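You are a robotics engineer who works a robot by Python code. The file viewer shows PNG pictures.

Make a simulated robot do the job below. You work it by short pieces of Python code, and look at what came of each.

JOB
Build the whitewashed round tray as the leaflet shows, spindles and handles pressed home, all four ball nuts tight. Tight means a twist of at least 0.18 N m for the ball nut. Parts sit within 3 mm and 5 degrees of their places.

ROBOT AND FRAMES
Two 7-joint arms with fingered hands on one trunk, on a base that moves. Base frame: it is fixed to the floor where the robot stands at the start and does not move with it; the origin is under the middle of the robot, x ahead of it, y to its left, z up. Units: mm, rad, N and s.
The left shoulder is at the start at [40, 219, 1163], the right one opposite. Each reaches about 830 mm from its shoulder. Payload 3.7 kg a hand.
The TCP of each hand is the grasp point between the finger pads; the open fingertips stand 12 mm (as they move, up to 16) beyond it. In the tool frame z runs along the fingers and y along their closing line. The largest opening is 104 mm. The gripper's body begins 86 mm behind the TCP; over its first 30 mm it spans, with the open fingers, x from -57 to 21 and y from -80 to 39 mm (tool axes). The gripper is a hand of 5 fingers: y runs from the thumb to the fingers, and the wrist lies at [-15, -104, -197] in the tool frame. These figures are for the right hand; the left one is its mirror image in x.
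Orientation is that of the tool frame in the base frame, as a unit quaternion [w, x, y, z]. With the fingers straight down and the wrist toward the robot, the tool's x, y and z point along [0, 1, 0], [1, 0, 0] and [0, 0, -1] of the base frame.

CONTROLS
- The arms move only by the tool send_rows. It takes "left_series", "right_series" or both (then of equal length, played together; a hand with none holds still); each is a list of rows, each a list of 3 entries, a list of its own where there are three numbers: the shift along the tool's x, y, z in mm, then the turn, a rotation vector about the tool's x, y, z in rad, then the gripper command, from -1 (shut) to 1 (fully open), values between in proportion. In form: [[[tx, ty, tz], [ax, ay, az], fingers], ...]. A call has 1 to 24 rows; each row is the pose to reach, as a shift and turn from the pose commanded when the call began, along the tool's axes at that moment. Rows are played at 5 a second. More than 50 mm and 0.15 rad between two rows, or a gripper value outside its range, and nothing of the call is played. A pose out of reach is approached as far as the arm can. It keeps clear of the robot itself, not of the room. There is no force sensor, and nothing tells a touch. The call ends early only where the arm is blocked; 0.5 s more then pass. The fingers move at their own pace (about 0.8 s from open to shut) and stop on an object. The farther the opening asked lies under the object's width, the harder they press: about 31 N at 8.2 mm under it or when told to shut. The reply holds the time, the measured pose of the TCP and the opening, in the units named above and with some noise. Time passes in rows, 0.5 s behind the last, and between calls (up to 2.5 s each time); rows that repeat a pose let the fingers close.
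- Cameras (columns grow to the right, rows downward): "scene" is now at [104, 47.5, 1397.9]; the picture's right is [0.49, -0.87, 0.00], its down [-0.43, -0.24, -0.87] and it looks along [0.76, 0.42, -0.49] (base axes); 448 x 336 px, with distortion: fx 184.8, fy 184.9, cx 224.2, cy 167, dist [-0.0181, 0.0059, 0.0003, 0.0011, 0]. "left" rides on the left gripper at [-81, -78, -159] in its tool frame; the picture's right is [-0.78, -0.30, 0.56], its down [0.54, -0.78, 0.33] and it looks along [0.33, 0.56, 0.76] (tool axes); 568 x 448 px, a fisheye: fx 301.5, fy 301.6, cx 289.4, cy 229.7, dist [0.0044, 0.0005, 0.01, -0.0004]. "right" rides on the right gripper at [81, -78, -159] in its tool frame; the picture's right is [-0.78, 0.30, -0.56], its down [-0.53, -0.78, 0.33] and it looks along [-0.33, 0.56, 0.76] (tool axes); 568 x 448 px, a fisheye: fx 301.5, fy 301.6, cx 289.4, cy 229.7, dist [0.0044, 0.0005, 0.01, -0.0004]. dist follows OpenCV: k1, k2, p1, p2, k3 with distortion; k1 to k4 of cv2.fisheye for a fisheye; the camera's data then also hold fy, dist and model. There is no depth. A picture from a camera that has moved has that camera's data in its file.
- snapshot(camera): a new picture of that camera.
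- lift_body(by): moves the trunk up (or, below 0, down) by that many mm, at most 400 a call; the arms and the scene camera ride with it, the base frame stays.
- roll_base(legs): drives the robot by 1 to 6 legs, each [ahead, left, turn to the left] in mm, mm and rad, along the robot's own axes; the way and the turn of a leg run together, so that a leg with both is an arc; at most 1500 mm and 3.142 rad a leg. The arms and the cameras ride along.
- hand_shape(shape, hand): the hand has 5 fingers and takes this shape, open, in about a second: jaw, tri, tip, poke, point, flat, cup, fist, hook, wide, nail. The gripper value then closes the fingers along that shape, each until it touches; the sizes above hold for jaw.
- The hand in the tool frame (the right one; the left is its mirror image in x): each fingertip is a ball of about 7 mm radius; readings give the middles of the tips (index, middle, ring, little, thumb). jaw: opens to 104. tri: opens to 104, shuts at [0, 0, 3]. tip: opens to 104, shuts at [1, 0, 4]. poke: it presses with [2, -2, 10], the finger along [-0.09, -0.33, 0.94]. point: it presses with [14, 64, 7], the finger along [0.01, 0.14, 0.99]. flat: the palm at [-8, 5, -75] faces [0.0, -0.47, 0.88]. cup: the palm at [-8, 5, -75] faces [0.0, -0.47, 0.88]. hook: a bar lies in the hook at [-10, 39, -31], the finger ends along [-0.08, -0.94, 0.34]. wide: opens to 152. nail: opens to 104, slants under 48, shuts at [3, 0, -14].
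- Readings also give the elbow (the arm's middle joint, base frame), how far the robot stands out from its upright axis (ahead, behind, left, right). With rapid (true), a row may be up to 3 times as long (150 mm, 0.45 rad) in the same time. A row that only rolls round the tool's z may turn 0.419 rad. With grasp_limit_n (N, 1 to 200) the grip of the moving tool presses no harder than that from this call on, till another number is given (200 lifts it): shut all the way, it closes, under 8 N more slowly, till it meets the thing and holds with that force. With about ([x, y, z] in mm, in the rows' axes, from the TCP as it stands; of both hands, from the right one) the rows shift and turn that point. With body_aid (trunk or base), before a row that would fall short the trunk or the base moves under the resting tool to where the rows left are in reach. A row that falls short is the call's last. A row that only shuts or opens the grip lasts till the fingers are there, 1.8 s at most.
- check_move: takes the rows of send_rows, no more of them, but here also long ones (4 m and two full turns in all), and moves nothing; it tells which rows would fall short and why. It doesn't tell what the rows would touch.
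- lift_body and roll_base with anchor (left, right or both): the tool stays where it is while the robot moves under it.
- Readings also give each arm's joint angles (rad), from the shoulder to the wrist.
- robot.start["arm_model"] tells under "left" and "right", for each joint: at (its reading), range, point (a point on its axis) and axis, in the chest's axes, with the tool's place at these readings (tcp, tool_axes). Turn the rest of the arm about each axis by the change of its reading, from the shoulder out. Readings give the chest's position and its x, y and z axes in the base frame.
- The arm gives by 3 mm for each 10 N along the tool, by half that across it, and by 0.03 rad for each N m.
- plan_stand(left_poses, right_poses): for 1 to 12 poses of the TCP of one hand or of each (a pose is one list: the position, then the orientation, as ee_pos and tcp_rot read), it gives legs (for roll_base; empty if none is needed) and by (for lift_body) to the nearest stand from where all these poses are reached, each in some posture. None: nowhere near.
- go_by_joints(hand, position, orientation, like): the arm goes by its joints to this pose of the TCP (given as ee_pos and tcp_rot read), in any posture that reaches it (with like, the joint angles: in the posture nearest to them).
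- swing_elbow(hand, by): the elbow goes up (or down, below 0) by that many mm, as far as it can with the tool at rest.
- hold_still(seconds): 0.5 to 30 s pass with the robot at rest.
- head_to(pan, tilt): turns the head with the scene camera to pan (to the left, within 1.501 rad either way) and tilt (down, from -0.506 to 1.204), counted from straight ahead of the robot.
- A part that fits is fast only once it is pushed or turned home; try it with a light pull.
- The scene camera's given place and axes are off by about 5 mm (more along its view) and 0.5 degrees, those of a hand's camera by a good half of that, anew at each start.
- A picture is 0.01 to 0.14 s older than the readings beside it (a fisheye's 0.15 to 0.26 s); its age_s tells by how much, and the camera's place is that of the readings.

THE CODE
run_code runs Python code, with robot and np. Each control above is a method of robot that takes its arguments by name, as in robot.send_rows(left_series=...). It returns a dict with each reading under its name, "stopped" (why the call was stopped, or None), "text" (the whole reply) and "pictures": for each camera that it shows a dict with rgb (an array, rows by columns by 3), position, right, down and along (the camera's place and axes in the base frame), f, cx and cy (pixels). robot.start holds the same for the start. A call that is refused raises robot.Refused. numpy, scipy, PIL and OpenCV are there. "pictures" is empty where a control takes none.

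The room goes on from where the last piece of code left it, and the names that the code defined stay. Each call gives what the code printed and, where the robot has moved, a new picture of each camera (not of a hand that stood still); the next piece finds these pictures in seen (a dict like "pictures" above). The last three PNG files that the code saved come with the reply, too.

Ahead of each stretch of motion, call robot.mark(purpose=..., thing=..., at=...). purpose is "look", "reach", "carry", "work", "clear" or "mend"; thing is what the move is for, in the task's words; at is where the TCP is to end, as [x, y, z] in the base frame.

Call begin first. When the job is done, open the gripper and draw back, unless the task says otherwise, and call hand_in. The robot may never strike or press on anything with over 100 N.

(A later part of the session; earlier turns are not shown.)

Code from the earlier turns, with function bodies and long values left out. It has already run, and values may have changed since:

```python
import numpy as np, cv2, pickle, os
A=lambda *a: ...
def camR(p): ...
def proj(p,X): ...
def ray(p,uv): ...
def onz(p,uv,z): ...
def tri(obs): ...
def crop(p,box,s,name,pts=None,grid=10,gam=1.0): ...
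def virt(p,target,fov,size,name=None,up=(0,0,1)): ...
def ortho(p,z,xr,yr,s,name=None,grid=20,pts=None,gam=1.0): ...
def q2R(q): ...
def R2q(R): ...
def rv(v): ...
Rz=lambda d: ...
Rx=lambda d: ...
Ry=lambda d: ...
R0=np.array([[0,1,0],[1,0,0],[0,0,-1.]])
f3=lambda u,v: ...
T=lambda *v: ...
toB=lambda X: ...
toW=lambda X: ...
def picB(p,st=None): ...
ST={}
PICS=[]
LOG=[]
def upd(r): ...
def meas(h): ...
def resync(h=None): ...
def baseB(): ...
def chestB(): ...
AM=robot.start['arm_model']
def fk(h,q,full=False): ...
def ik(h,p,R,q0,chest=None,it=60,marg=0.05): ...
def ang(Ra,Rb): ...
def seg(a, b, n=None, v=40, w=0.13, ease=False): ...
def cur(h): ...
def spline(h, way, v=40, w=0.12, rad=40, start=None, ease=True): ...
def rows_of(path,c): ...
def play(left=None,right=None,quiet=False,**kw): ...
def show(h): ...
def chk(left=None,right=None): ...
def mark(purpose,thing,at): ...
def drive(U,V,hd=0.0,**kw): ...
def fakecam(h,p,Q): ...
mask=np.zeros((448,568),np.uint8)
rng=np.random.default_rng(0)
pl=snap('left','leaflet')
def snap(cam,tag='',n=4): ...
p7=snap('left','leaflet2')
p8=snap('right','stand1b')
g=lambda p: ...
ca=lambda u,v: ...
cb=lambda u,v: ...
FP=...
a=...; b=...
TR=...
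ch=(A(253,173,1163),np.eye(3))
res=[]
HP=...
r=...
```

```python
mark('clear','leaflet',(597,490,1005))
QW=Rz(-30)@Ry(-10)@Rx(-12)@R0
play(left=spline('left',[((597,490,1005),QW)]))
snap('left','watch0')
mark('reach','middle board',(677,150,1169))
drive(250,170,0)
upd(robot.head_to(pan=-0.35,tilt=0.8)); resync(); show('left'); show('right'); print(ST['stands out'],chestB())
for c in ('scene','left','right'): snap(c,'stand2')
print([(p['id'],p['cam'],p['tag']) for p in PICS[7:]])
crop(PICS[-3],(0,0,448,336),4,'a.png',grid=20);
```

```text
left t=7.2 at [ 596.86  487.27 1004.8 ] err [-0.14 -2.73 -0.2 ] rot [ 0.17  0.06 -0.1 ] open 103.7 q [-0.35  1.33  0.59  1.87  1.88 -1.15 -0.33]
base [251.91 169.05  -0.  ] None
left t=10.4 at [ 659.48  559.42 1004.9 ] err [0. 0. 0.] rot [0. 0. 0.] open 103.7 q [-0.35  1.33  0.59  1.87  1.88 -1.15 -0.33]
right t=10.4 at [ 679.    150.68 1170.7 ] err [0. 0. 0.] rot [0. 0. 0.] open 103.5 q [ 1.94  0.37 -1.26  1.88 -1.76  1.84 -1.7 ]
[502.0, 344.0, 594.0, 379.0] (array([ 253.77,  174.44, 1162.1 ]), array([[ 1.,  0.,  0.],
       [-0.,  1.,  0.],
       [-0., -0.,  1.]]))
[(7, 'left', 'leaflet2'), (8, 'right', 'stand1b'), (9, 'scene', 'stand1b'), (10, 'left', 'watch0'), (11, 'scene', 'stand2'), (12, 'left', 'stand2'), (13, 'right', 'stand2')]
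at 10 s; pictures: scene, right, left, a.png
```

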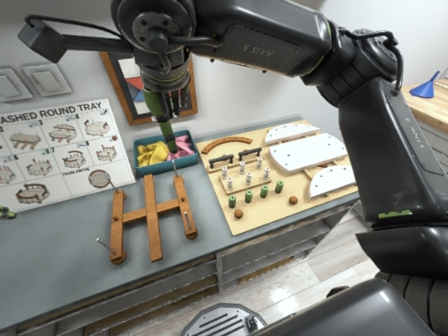

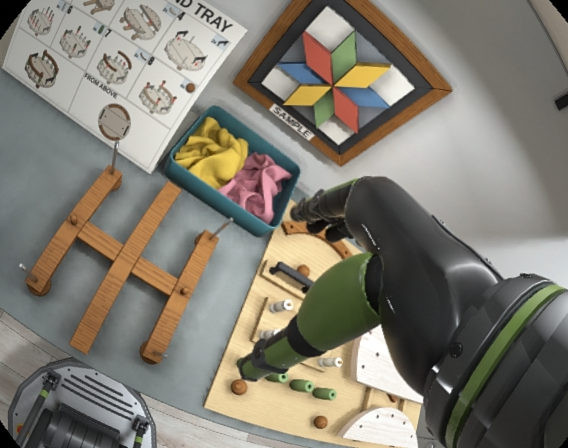

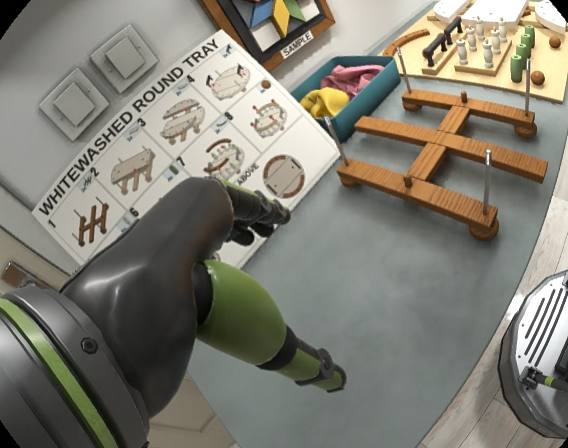

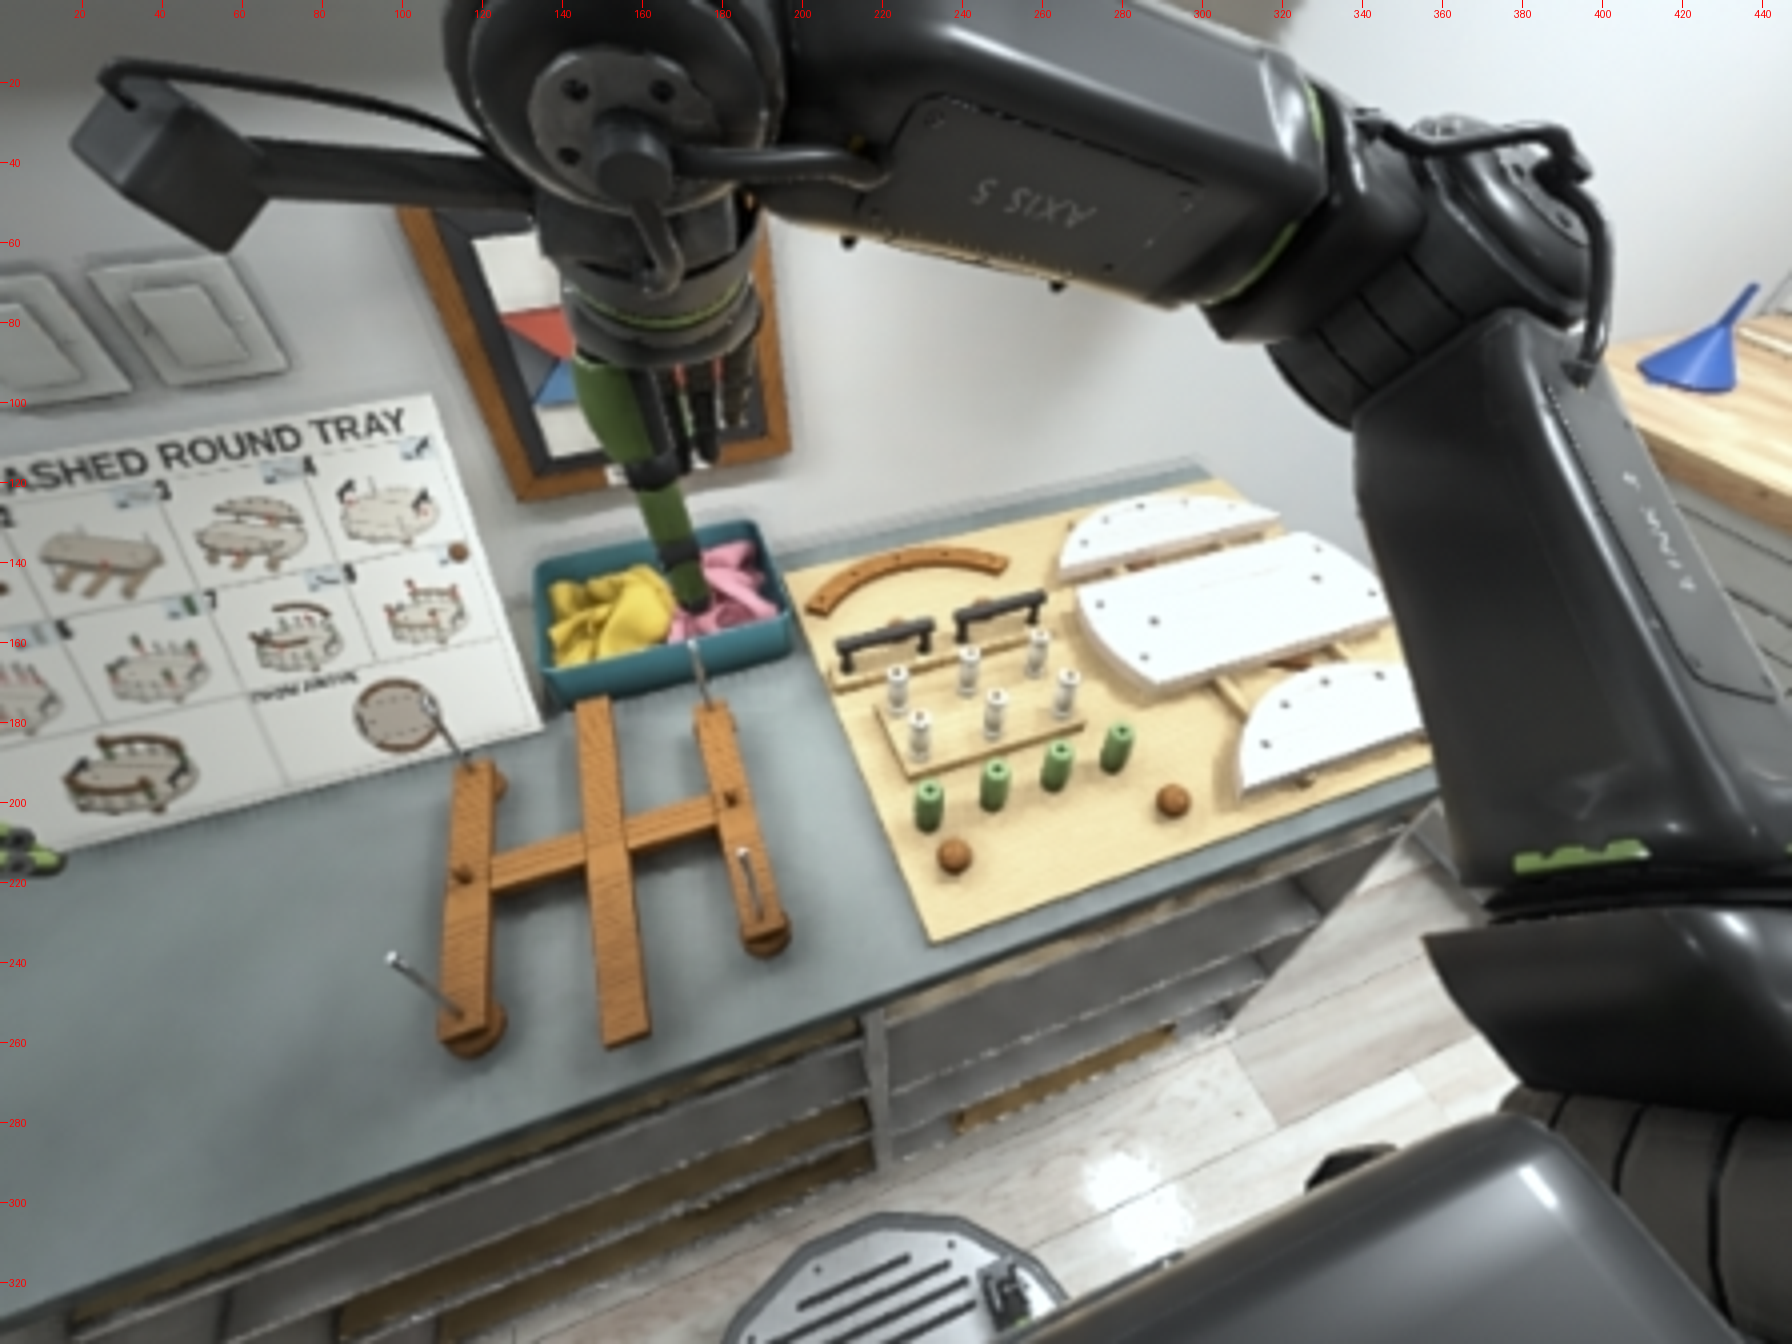

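```python
mark('reach','middle board',(790,-360,985))
play(right=spline('right',[((725,-90,1090),R0)]))
snap('right','in1')
play(right=spline('right',[((790,-360,985),R0)]))
snap('right','hover mid'); snap('scene','hover mid')
crop(PICS[14],(0,0,568,448),3,'a.png',grid=20);crop(PICS[15],(0,0,568,448),3,'b.png',grid=20);
```

```text
right t=13.1 at [ 725.1   -90.57 1092.2 ] err [ 0.1  -0.57  2.2 ] rot [-0.13  0.19 -0.22] open 103.5 q [ 1.8   1.11 -1.4   2.03 -1.83  1.47 -2.23]
right t=15.8 at [ 778.47 -331.6   996.4 ] err [-11.53  28.4   11.4 ] rot [-0.15 -0.38 -0.54] open 103.5 q [ 1.95  1.34 -1.94  1.45 -1.57  0.93 -3.01]
at 16 s; pictures: scene, right, a.png, b.png
```

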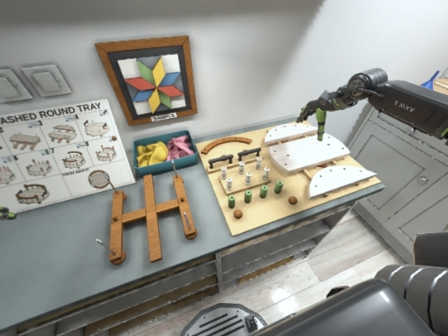

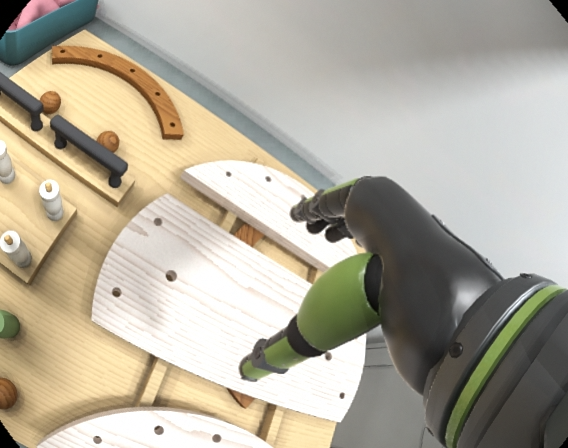

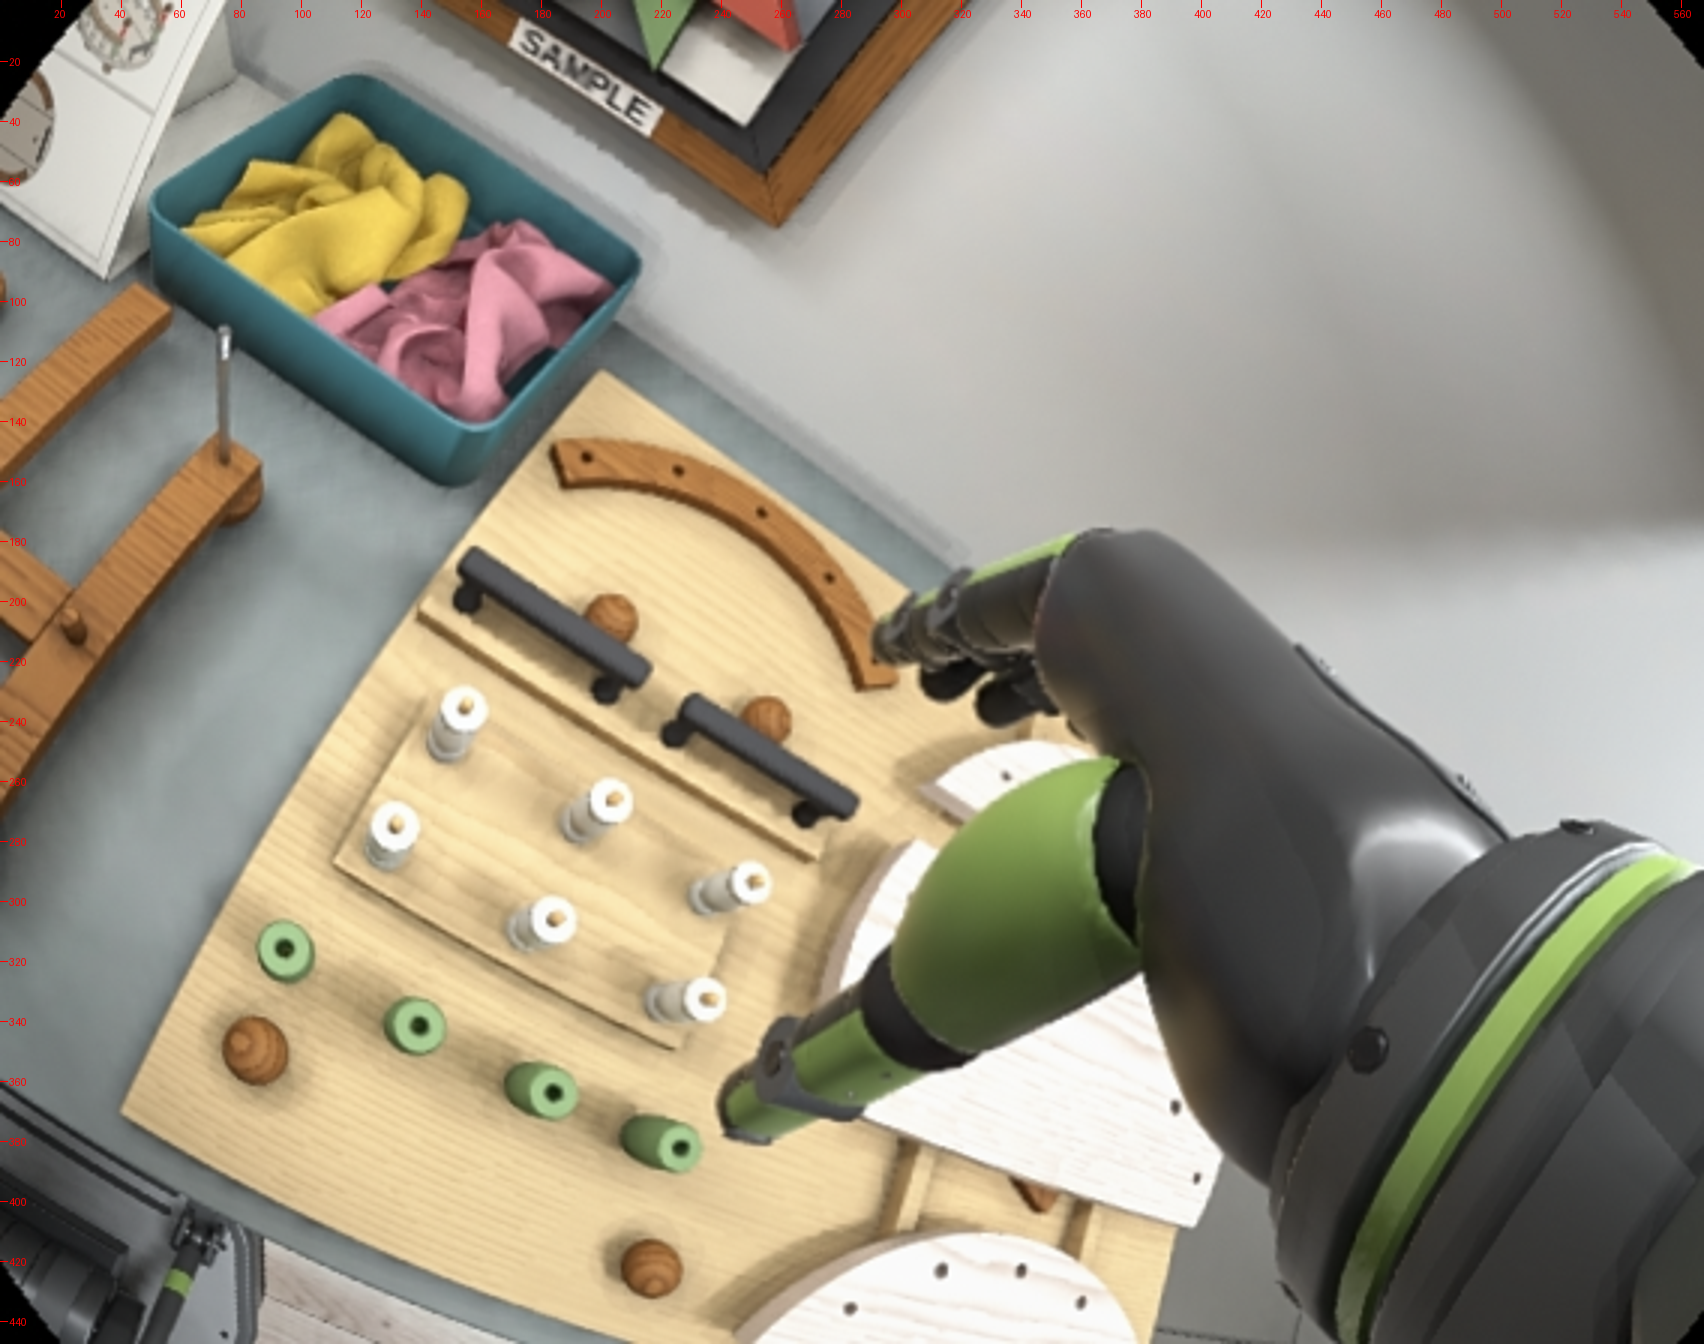

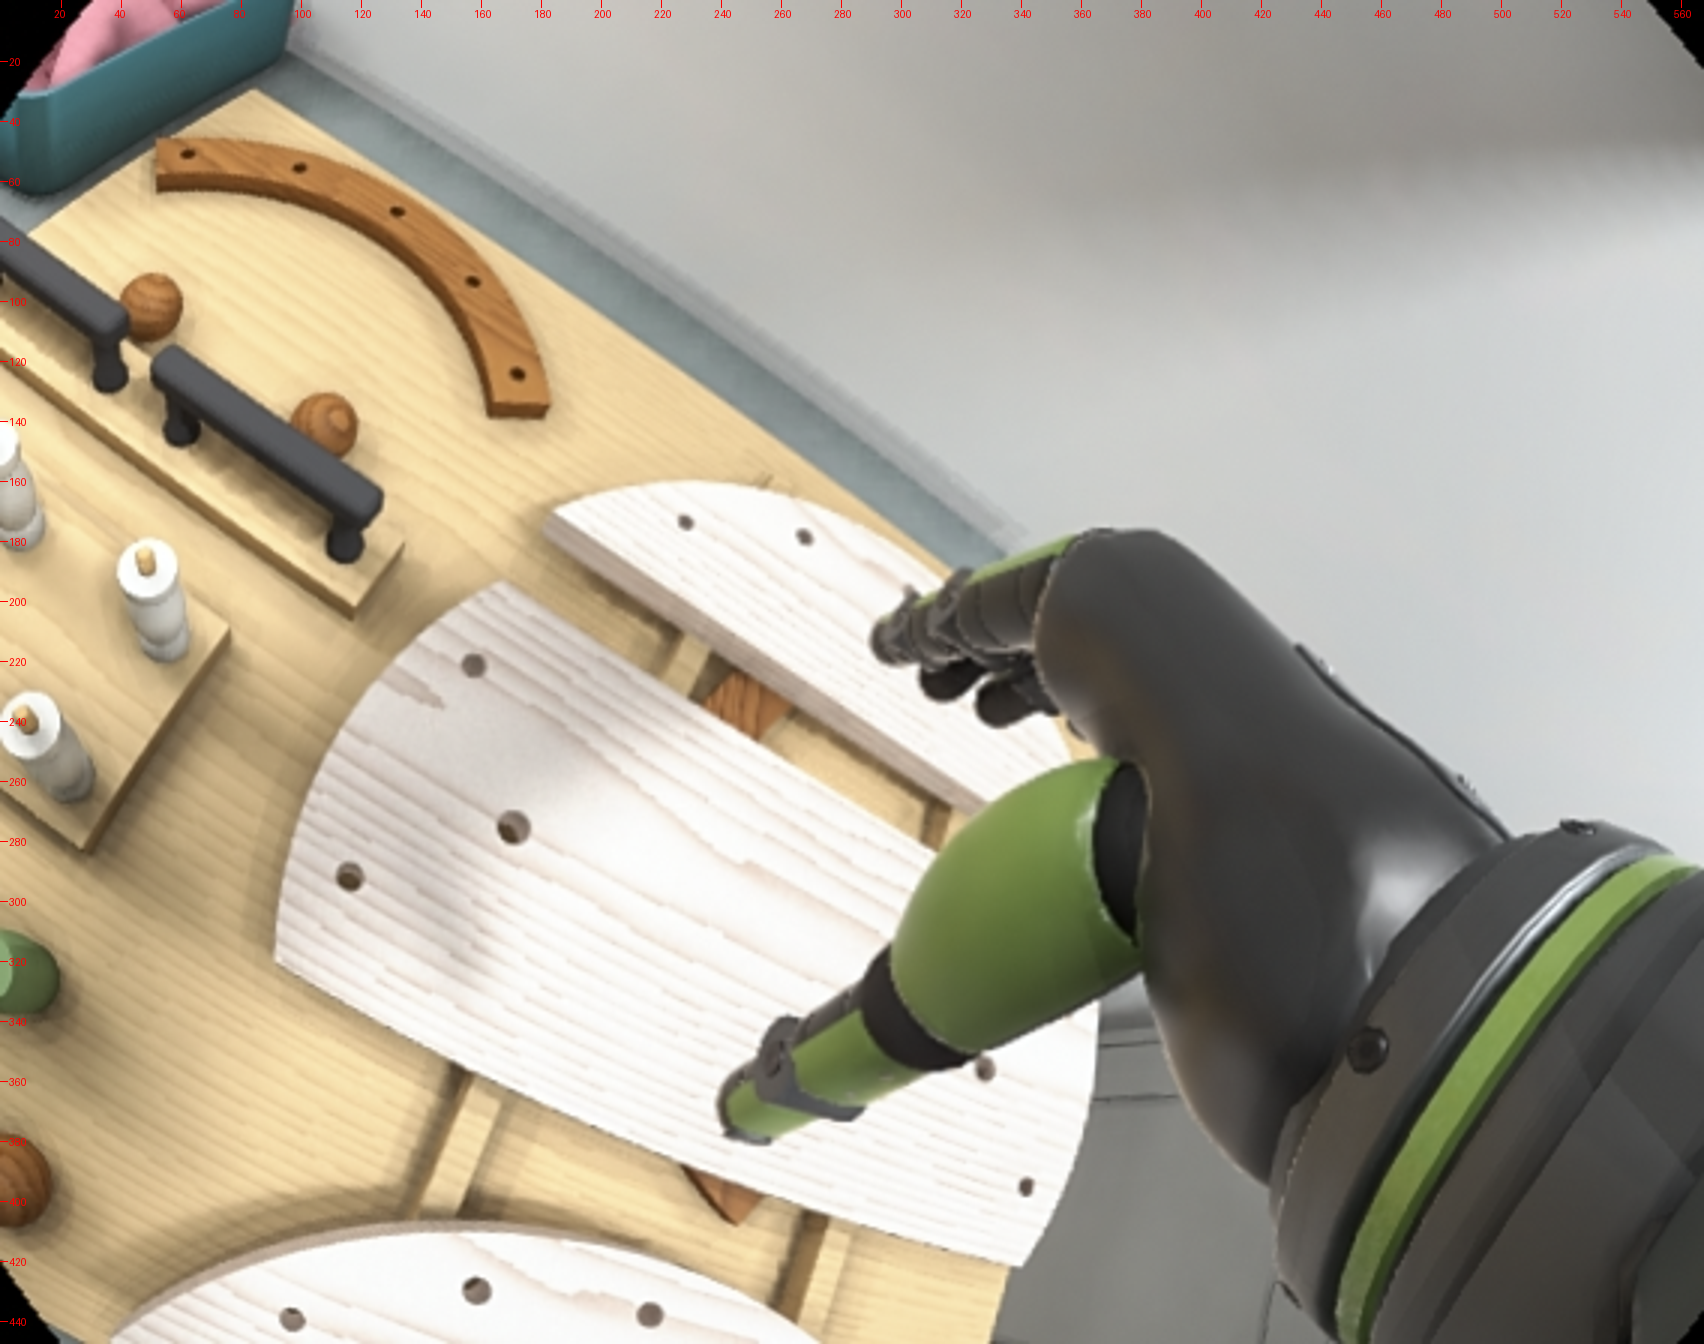

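```python
for r in LOG[::-1]:
    if 'clock' in r: print(r['text']); break
def swivel(h,p,Q,chest=None,n=24,tries=60):
    rg=np.array(AM[h]['range']); out=[]
    c,C=chest if chest is not None else chestB()
    for i in range(tries):
        q,ep,er=ik(h,p,Q,rng.uniform(rg[:,0],rg[:,1]),chest,it=80)
        if ep<1 and er<0.3:
            P=fk(h,q,True)[2]; out.append((c+C@P[3],q,np.minimum(q-rg[:,0],rg[:,1]-q).min()))
    return sorted(out,key=lambda o:o[0][2])
for e,q,m in swivel('right',A(790,-370,875),R0,tries=80)[::2]: print(e.round(),q,round(m,2))
```

```text
clock: 15.8
left_ee_pos: [415.6, 757.3, 1005.5]
left_tcp_rot: [0.132, 0.759, 0.637, -0.022]
left_opening: 103.7
left_shape: jaw
left_fingertips: [[-6.8, 58.6, 3.0], [10.9, 59.3, 3.5], [28.1, 59.8, -0.2], [42.8, 57.7, -19.5], [0.7, -58.4, 1.8]]
left_joint angles: [-0.346, 1.33, 0.588, 1.869, 1.876, -1.145, -0.337]
left_elbow: [14.7, 757.4, 1097.0]
right_ee_pos: [845.6, -30.6, 996.4]
right_tcp_rot: [0.003, 0.57, 0.821, 0.002]
right_opening: 103.5
right_shape: jaw
right_fingertips: [[5.8, 58.0, 2.7], [-9.9, 59.5, 4.3], [-27.2, 58.9, -0.4], [-42.7, 57.1, -19.0], [-0.1, -59.2, 2.3]]
right_joint angles: [1.95, 1.339, -1.944, 1.449, -1.566, 0.929, -3.014]
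right_elbow: [479.3, -194.4, 1190.0]
right hand out of reach, approached as far as the arm can: row 8 (row 8: joint 7 at its end (1 is at the shoulder); short by 15.0 mm and 0.017 rad)
right joints allow a turn about the tool's z of: [2.618, 0.0]
trunk travel left (down, up): [-400.0, 72.0]
robot x, y, heading: [174.6, 247.8, 0.363]
stands out: [604.0, 344.0, 591.0, 582.0]
chest position: [175.1, 250.6, 1162.9]
chest axes: [[0.9344, 0.3563, -0.001], [-0.3563, 0.9344, 0.0001], [0.001, 0.0002, 1.0]]
head pan, tilt: [-0.351, 0.799]
[ 458. -234.  965.] [ 0.63  0.6   0.38  1.2  -2.58  1.45  2.63] 0.28
[ 528. -155.  980.] [ 0.87  0.29  0.86  1.2   0.01 -1.57 -0.9 ] 0.44
[ 419. -288.  997.] [ 0.56  0.85  0.02  1.2  -2.24  1.26  2.84] 0.16
[ 414. -296. 1004.] [ 0.56  0.89 -0.05  1.2  -2.18  1.23  2.87] 0.13
[ 566. -122. 1022.] [1.07 0.17 1.18 1.2  2.81 1.53 1.99] 0.05
[ 406. -310. 1023.] [ 0.58  0.98 -0.19  1.2  -2.08  1.15  2.92] 0.08
[ 568. -120. 1025.] [1.09 0.16 1.2  1.2  2.79 1.52 1.98] 0.07
[ 404. -315. 1029.] [ 0.59  1.   -0.25  1.2   1.1  -1.12 -0.21] 0.88
[ 574. -116. 1034.] [1.12 0.15 1.25 1.2  2.73 1.51 1.94] 0.13
[ 580. -112. 1047.] [1.17 0.13 1.33 1.2  2.66 1.48 1.89] 0.2
[ 396. -338. 1080.] [ 0.79  1.18 -0.73  1.2   1.35 -0.92 -0.12] 1.08
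[ 597. -106. 1097.] [1.36 0.11 1.59 1.2  2.41 1.37 1.72] 0.45
[ 397. -344. 1108.] [ 1.02  1.24 -1.1   1.2   1.49 -0.82 -0.1 ] 1.17
[ 398. -345. 1116.] [ 1.11  1.25 -1.23  1.2   1.53 -0.78 -0.1 ] 1.17
[ 400. -346. 1125.] [ 1.2   1.26 -1.37  1.2   1.58 -0.75 -0.1 ] 1.17
[ 602. -111. 1134.] [1.49 0.13 1.78 1.2  2.24 1.27 1.62] 0.53
[ 420. -339. 1187.] [ 1.87  1.19 -2.35  1.2  -1.14  0.51  2.95] 0.05
[ 424. -336. 1197.] [ 1.93  1.16 -2.47  1.2   2.09 -0.47 -0.23] 0.09
[ 437. -327. 1216.] [-1.1   2.05  0.44  1.2   2.34 -0.39 -0.36] 0.05
[ 437. -327. 1217.] [-1.1   2.05  0.44  1.2  -0.8   0.39  2.78] 0.05
[ 439. -326. 1219.] [-1.09  2.07  0.41  1.2  -0.76  0.38  2.75] 0.06
[ 453. -314. 1236.] [-1.04  2.15  0.23  1.2   2.73 -0.33 -0.61] 0.11
[ 457. -310. 1240.] [-1.03  2.17  0.18  1.2  -0.31  0.32  2.46] 0.12
[ 471. -296. 1252.] [-1.01  2.25  0.05  1.2   0.07  0.31  2.18] 0.14
[ 562. -189. 1253.] [1.95 0.42 2.5  1.2  1.53 0.73 1.42] 0.07
[ 560. -192. 1254.] [1.95 0.42 2.51 1.2  1.51 0.71 1.42] 0.05
[ 560. -192. 1254.] [ 1.95  0.43  2.52  1.2  -1.63 -0.71 -1.72] 0.05
[ 483. -284. 1259.] [-1.01  2.31 -0.05  1.2  -2.77 -0.33 -1.18] 0.09
[ 487. -280. 1261.] [-1.02  2.33 -0.08  1.2  -2.68 -0.34 -1.24] 0.14
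at 16 s; pictures: none, as the robot has not moved
```

```python
resync('right')
def ikm(h,p,Q,q0,chest=None,it=25):
    # IK with a pull of the spare joint freedom toward mid-range
    rg=np.array(AM[h]['range']); mid=rg.mean(1); hw=(rg[:,1]-rg[:,0])/2
    q,ep,er=ik(h,p,Q,q0,chest)
    for i in range(it):
        x,Qq,P,Ax=fk(h,q,True); J=np.r_[np.cross(Ax,x-P).T/300,Ax.T]; n=np.linalg.svd(J)[2][-1]
        gr=-((q-mid)/hw)**5/hw; s=np.clip(n@gr*1.0,-0.06,0.06)
        if abs(s)<2e-3: break
        q,ep,er=ik(h,p,Q,q+n*s,chest,it=8)
    return q,ep,er
def margin(h,q): rg=np.array(AM[h]['range']); return np.minimum(q-rg[:,0],rg[:,1]-q).min()
def yawrange(h,p,q0,chest,Q0=R0,verbose=False):
    q0,ep,er=ikm(h,p,Q0,q0,chest); out=[]
    if ep>1: return None
    for s in (-1,1):
        q=q0; a=0
        while abs(a)<300:
            q2,ep,er=ikm(h,p,Rz(a+10*s)@Q0,q,chest,it=3)
            if ep>1 or er>0.5: break
            q=q2; a+=10*s
            if verbose and a%30==0: print(a,q,(chest[0]+fk(h,q,True)[2][3]).round())
        out.append(a)
    return out
QN=A(0.9,1.1,-0.7,1.6,1.4,-1.0,0.3); QF=A(1.8,1.11,-1.4,2.03,-1.83,1.47,-2.23)
for base in [(253,173,1163),(253,260,1163),(253,400,1163),(253,260,1230)]:
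    ch=(A(base),np.eye(3))
    print(base,[(n,yawrange('right',A(p),QN,ch),yawrange('right',A(p),QF,ch)) for n,p in (('near',(600,261,900)),('ctr',(717,261,900)))])
for base in [(253,173,1163),(253,0,1163),(253,-200,1163)]:
    ch=(A(base),np.eye(3))
    print(base,[(n,yawrange('right',A(p),QN,ch),yawrange('right',A(p),QF,ch)) for n,p in (('nearpick',(640,-370,880)),('mid',(790,-370,880)),('far',(940,-370,880)))])
print(yawrange('right',A(600,261,900),QN,(A(253,260,1163),np.eye(3)),verbose=True))
```

```text
(253, 173, 1163) [('near', [-60, 250], [-90, 80]), ('ctr', [-70, 160], [-70, 60])]
(253, 260, 1163) [('near', [-60, 260], [-270, 80]), ('ctr', [-110, 220], [-290, 60])]
(253, 400, 1163) [('near', None, None), ('ctr', [-110, 220], [-300, 50])]
(253, 260, 1230) [('near', [-60, 260], [-300, 80]), ('ctr', [-110, 210], [-300, 60])]
(253, 173, 1163) [('nearpick', [-170, 150], None), ('mid', [-130, 50], None), ('far', None, None)]
(253, 0, 1163) [('nearpick', [-120, 200], [-300, 90]), ('mid', [-160, 110], [-160, 10]), ('far', [-70, 30], [-70, 0])]
(253, -200, 1163) [('nearpick', [-80, 240], [-300, 50]), ('mid', [-140, 170], [-170, 40]), ('far', [-60, 50], [-60, 20])]
-30 [ 1.76  0.02 -1.95  2.09  1.22 -1.71  2.61] [ 604.   52. 1217.]
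-60 [ 1.72 -0.07 -1.91  1.87  1.49 -1.83  2.95] [ 604.   79. 1203.]
30 [ 1.58  0.45 -1.85  2.31  0.73 -1.28  1.52] [ 585.  -82. 1161.]
60 [ 1.5   0.61 -1.75  2.23  0.95 -0.93  0.76] [ 561. -127. 1140.]
90 [ 1.43  0.62 -1.64  2.05  1.5  -0.85 -0.17] [ 557. -130. 1124.]
120 [ 1.32  0.51 -1.47  1.83  1.84 -1.16 -0.89] [ 569.  -99. 1093.]
150 [ 1.33  0.35 -1.47  1.62  1.98 -1.47 -1.39] [ 588.  -50. 1093.]
180 [ 1.45  0.18 -1.63  1.46  2.08 -1.67 -1.85] [ 604.    1. 1125.]
210 [ 1.57  0.03 -1.8   1.41  2.09 -1.78 -2.29] [ 609.   49. 1160.]
240 [ 1.67 -0.07 -1.9   1.48  1.99 -1.83 -2.68] [ 605.   82. 1187.]
[-60, 260]
at 16 s; pictures: none, as the robot has not moved
```

```python
lib3=r'''
from scipy import ndimage as ndi
def blob(p,uv,r,dark=True,frac=0.6,ch=None):
    # centre of a dark (or bright) spot of about radius r px near uv
    s=6; R=int(np.ceil(r*1.6+3)); x0=int(round(uv[0]))-R; y0=int(round(uv[1]))-R
    H,W=p['rgb'].shape[:2]
    if x0<0 or y0<0 or x0+2*R+1>W or y0+2*R+1>H: return None
    a=p['rgb'][y0:y0+2*R+1,x0:x0+2*R+1].astype(np.float32); a=a.mean(2) if ch is None else a[...,ch]
    if not dark: a=255-a
    a=cv2.resize(a,None,fx=s,fy=s,interpolation=cv2.INTER_CUBIC)
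    yy,xx=np.mgrid[:a.shape[0],:a.shape[1]]; X=(xx+.5)/s-.5+x0; Y=(yy+.5)/s-.5+y0
    sm=ndi.gaussian_filter(a,r*s*0.5)-ndi.gaussian_filter(a,r*s*1.3)
    sm[np.hypot(X-uv[0],Y-uv[1])>max(3,r)]=1e9; k=np.unravel_index(sm.argmin(),sm.shape); c=A(X[k],Y[k])
    d=np.hypot(X-c[0],Y-c[1]); bg=np.percentile(a[(d>r*1.1+.7)&(d<r*1.4+1.5)],60); lo=np.percentile(a[d<max(r*0.6,0.8)],50)
    if bg-lo<12: return None
    m=(a<lo+(bg-lo)*frac)&(d<r*1.5+1.5); lab,n=ndi.label(m)
    if lab[k]==0: return None
    m=ndi.binary_fill_holes(lab==lab[k])
    return A(X[m].mean(),Y[m].mean(),np.sqrt(m.sum()/np.pi)/s)
CAL={'left':np.zeros(6),'right':np.zeros(6),'scene':np.zeros(6)}
def adj(p,c,d=None):
    q=dict(p); R=camR(p); pos=p['position']+R@c[:3]; R=R@rv(np.radians(c[3:6]))
    if d is not None: pos=pos+d[:3]; R=rv(np.radians(d[3:6]))@R
    q.update(position=pos,right=R[:,0],down=R[:,1],along=R[:,2]); return q
DP={}
def C(i,dp=True):
    p=PICS[i] if isinstance(i,(int,np.integer)) else i
    return adj(p,CAL[p['cam']],DP.get(p['id']) if dp else None)
'''
open('lib3.py','w').write(lib3); exec(lib3)
OBS={}
man={14:{'g1':(284,948),'g2':(420,1026),'g3':(553,1093),'g4':(681,1149),'a1':(587,457),'a2':(678,470),'a3':(762,512),'a4':(829,577),'n1':(850,1308),'n2':(941,1270),'n3':(1021,1271),'n4':(1081,1302),'mR':(1175,1107),'mRn':(1197,1178),'f1':(1006,776)},
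15:{'a1':(188,153),'a2':(299,167),'a3':(397,211),'a4':(473,281),'a5':(517,373),'f1':(686,522),'f2':(805,537),'mLf':(473,665),'mL':(513,827),'mLn':(349,877),'mR':(985,1069),'mRn':(1026,1187),'n1':(292,1319),'n2':(477,1291),'n3':(650,1314)},
2:{'g1':(308,396),'g2':(402,422),'g3':(495,451),'g4':(588,479),'a1':(432,149),'a2':(497,146),'a3':(559,161),'a4':(616,191),'a5':(659,232),'mL':(759,406),'mLf':(718,349),'mLn':(707,431),'mR':(975,495),'mRf':(1005,473),'n1':(743,607),'n2':(808,584),'n3':(875,593),'f1':(772,281),'f2':(821,280),'f3':(873,297),'f4':(923,329),'f5':(966,373)},
1:{'g1':(1113,546),'g2':(1177,463),'g3':(1237,384),'g4':(1290,313),'a1':(845,415),'a2':(860,358),'a3':(893,305),'a4':(942,260),'a5':(1000,227),'mL':(1229,163),'mLf':(1158,186),'mLn':(1250,210),'mR':(1354,14),'n1':(1433,227),'n2':(1435,167),'n3':(1453,116),'n4':(1495,77),'n5':(1557,52),'f1':(1085,135),'f2':(1089,97),'f3':(1117,60),'f4':(1165,27)}}
XI={}
for k in set(sum([list(v) for v in man.values()],[])):
    o=[(PICS[i],f3(*m[k])) for i,m in man.items() if k in m]
    XI[k]=tri(o)[0] if len(o)>1 else onz(*o[0],883)
dia=lambda k: 11 if k in('mL','mR') else 8
for i,m in man.items():
    for k,u in m.items():
        r=dia(k)/2*301/np.linalg.norm(XI[k]-PICS[i]['position'])
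        b=blob(PICS[i],f3(*u),r*0.85,frac=0.5 if k[0] in 'ga' else 0.6)
        if b is not None and np.linalg.norm(b[:2]-f3(*u))<1.2: OBS[(k,i)]=b[:2]
        else: print('skip',i,k,b,f3(*u))
for k in sorted(XI):
    o=[(PICS[i],u) for (kk,i),u in OBS.items() if kk==k]
    if len(o)>1: print(k,*tri(o))
crop(PICS[13],(0,100,300,420),5,'a.png',grid=20);crop(PICS[12],(320,0,568,260),6,'b.png',grid=20);crop(PICS[10],(290,0,568,260),6,'c.png',grid=20);
```

```text
skip 15 mR [327.09 355.     4.39] (328.0, 356.0)
skip 15 n1 None (97.0, 439.3333333333333)
skip 1 mR None (451.0, 4.333333333333333)
skip 1 n1 [481.95  74.75   1.89] (477.3333333333333, 75.33333333333333)
skip 1 f4 [385.46   7.92   1.21] (388.0, 8.666666666666666)
a1 [956.84  21.14 853.76] [0.75 1.24 0.91 0.35]
a2 [986.99 -25.32 853.65] [0.79 1.11 0.86 0.52]
a3 [997.11 -79.82 853.93] [0.72 1.18 0.79 0.48]
a4 [ 986.69 -134.45  853.98] [0.73 1.31 0.9  0.57]
a5 [ 956.2  -181.34  854.97] [1.24 0.85 0.29]
f1 [ 922.23 -275.68  878.45] [0.7  1.52 0.8  0.7 ]
f2 [ 952.33 -321.89  878.82] [1.22 0.96 0.53]
f3 [ 957.38 -373.22  882.01] [0.7  0.73]
g1 [661.5   12.8  892.61] [1.38 0.78 0.57]
g2 [661.28 -45.54 893.45] [1.51 0.51 0.74]
g3 [ 661.19 -103.45  893.7 ] [1.4  0.2  0.84]
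g4 [ 661.02 -161.19  894.54] [1.32 0.14 1.  ]
mL [ 783.17 -276.45  878.65] [2.08 0.86 0.88]
mLf [ 823.11 -239.24  878.84] [2.06 0.86 0.66]
mLn [ 742.97 -239.53  878.76] [2.38 0.64 0.96]
mR [ 781.45 -475.12  879.  ] [0.22 0.18]
mRn [ 744.67 -521.32  872.91] [0.67 1.08]
n1 [ 615.86 -275.61  879.23] [0.26 0.19]
n2 [ 646.85 -323.28  878.63] [0.83 2.15 0.67 1.56]
n3 [ 657.52 -377.77  878.48] [0.8  1.88 0.76 1.46]
n4 [ 645.97 -431.98  880.02] [1.13 0.91]
at 16 s; pictures: a.png, b.png, c.png
```

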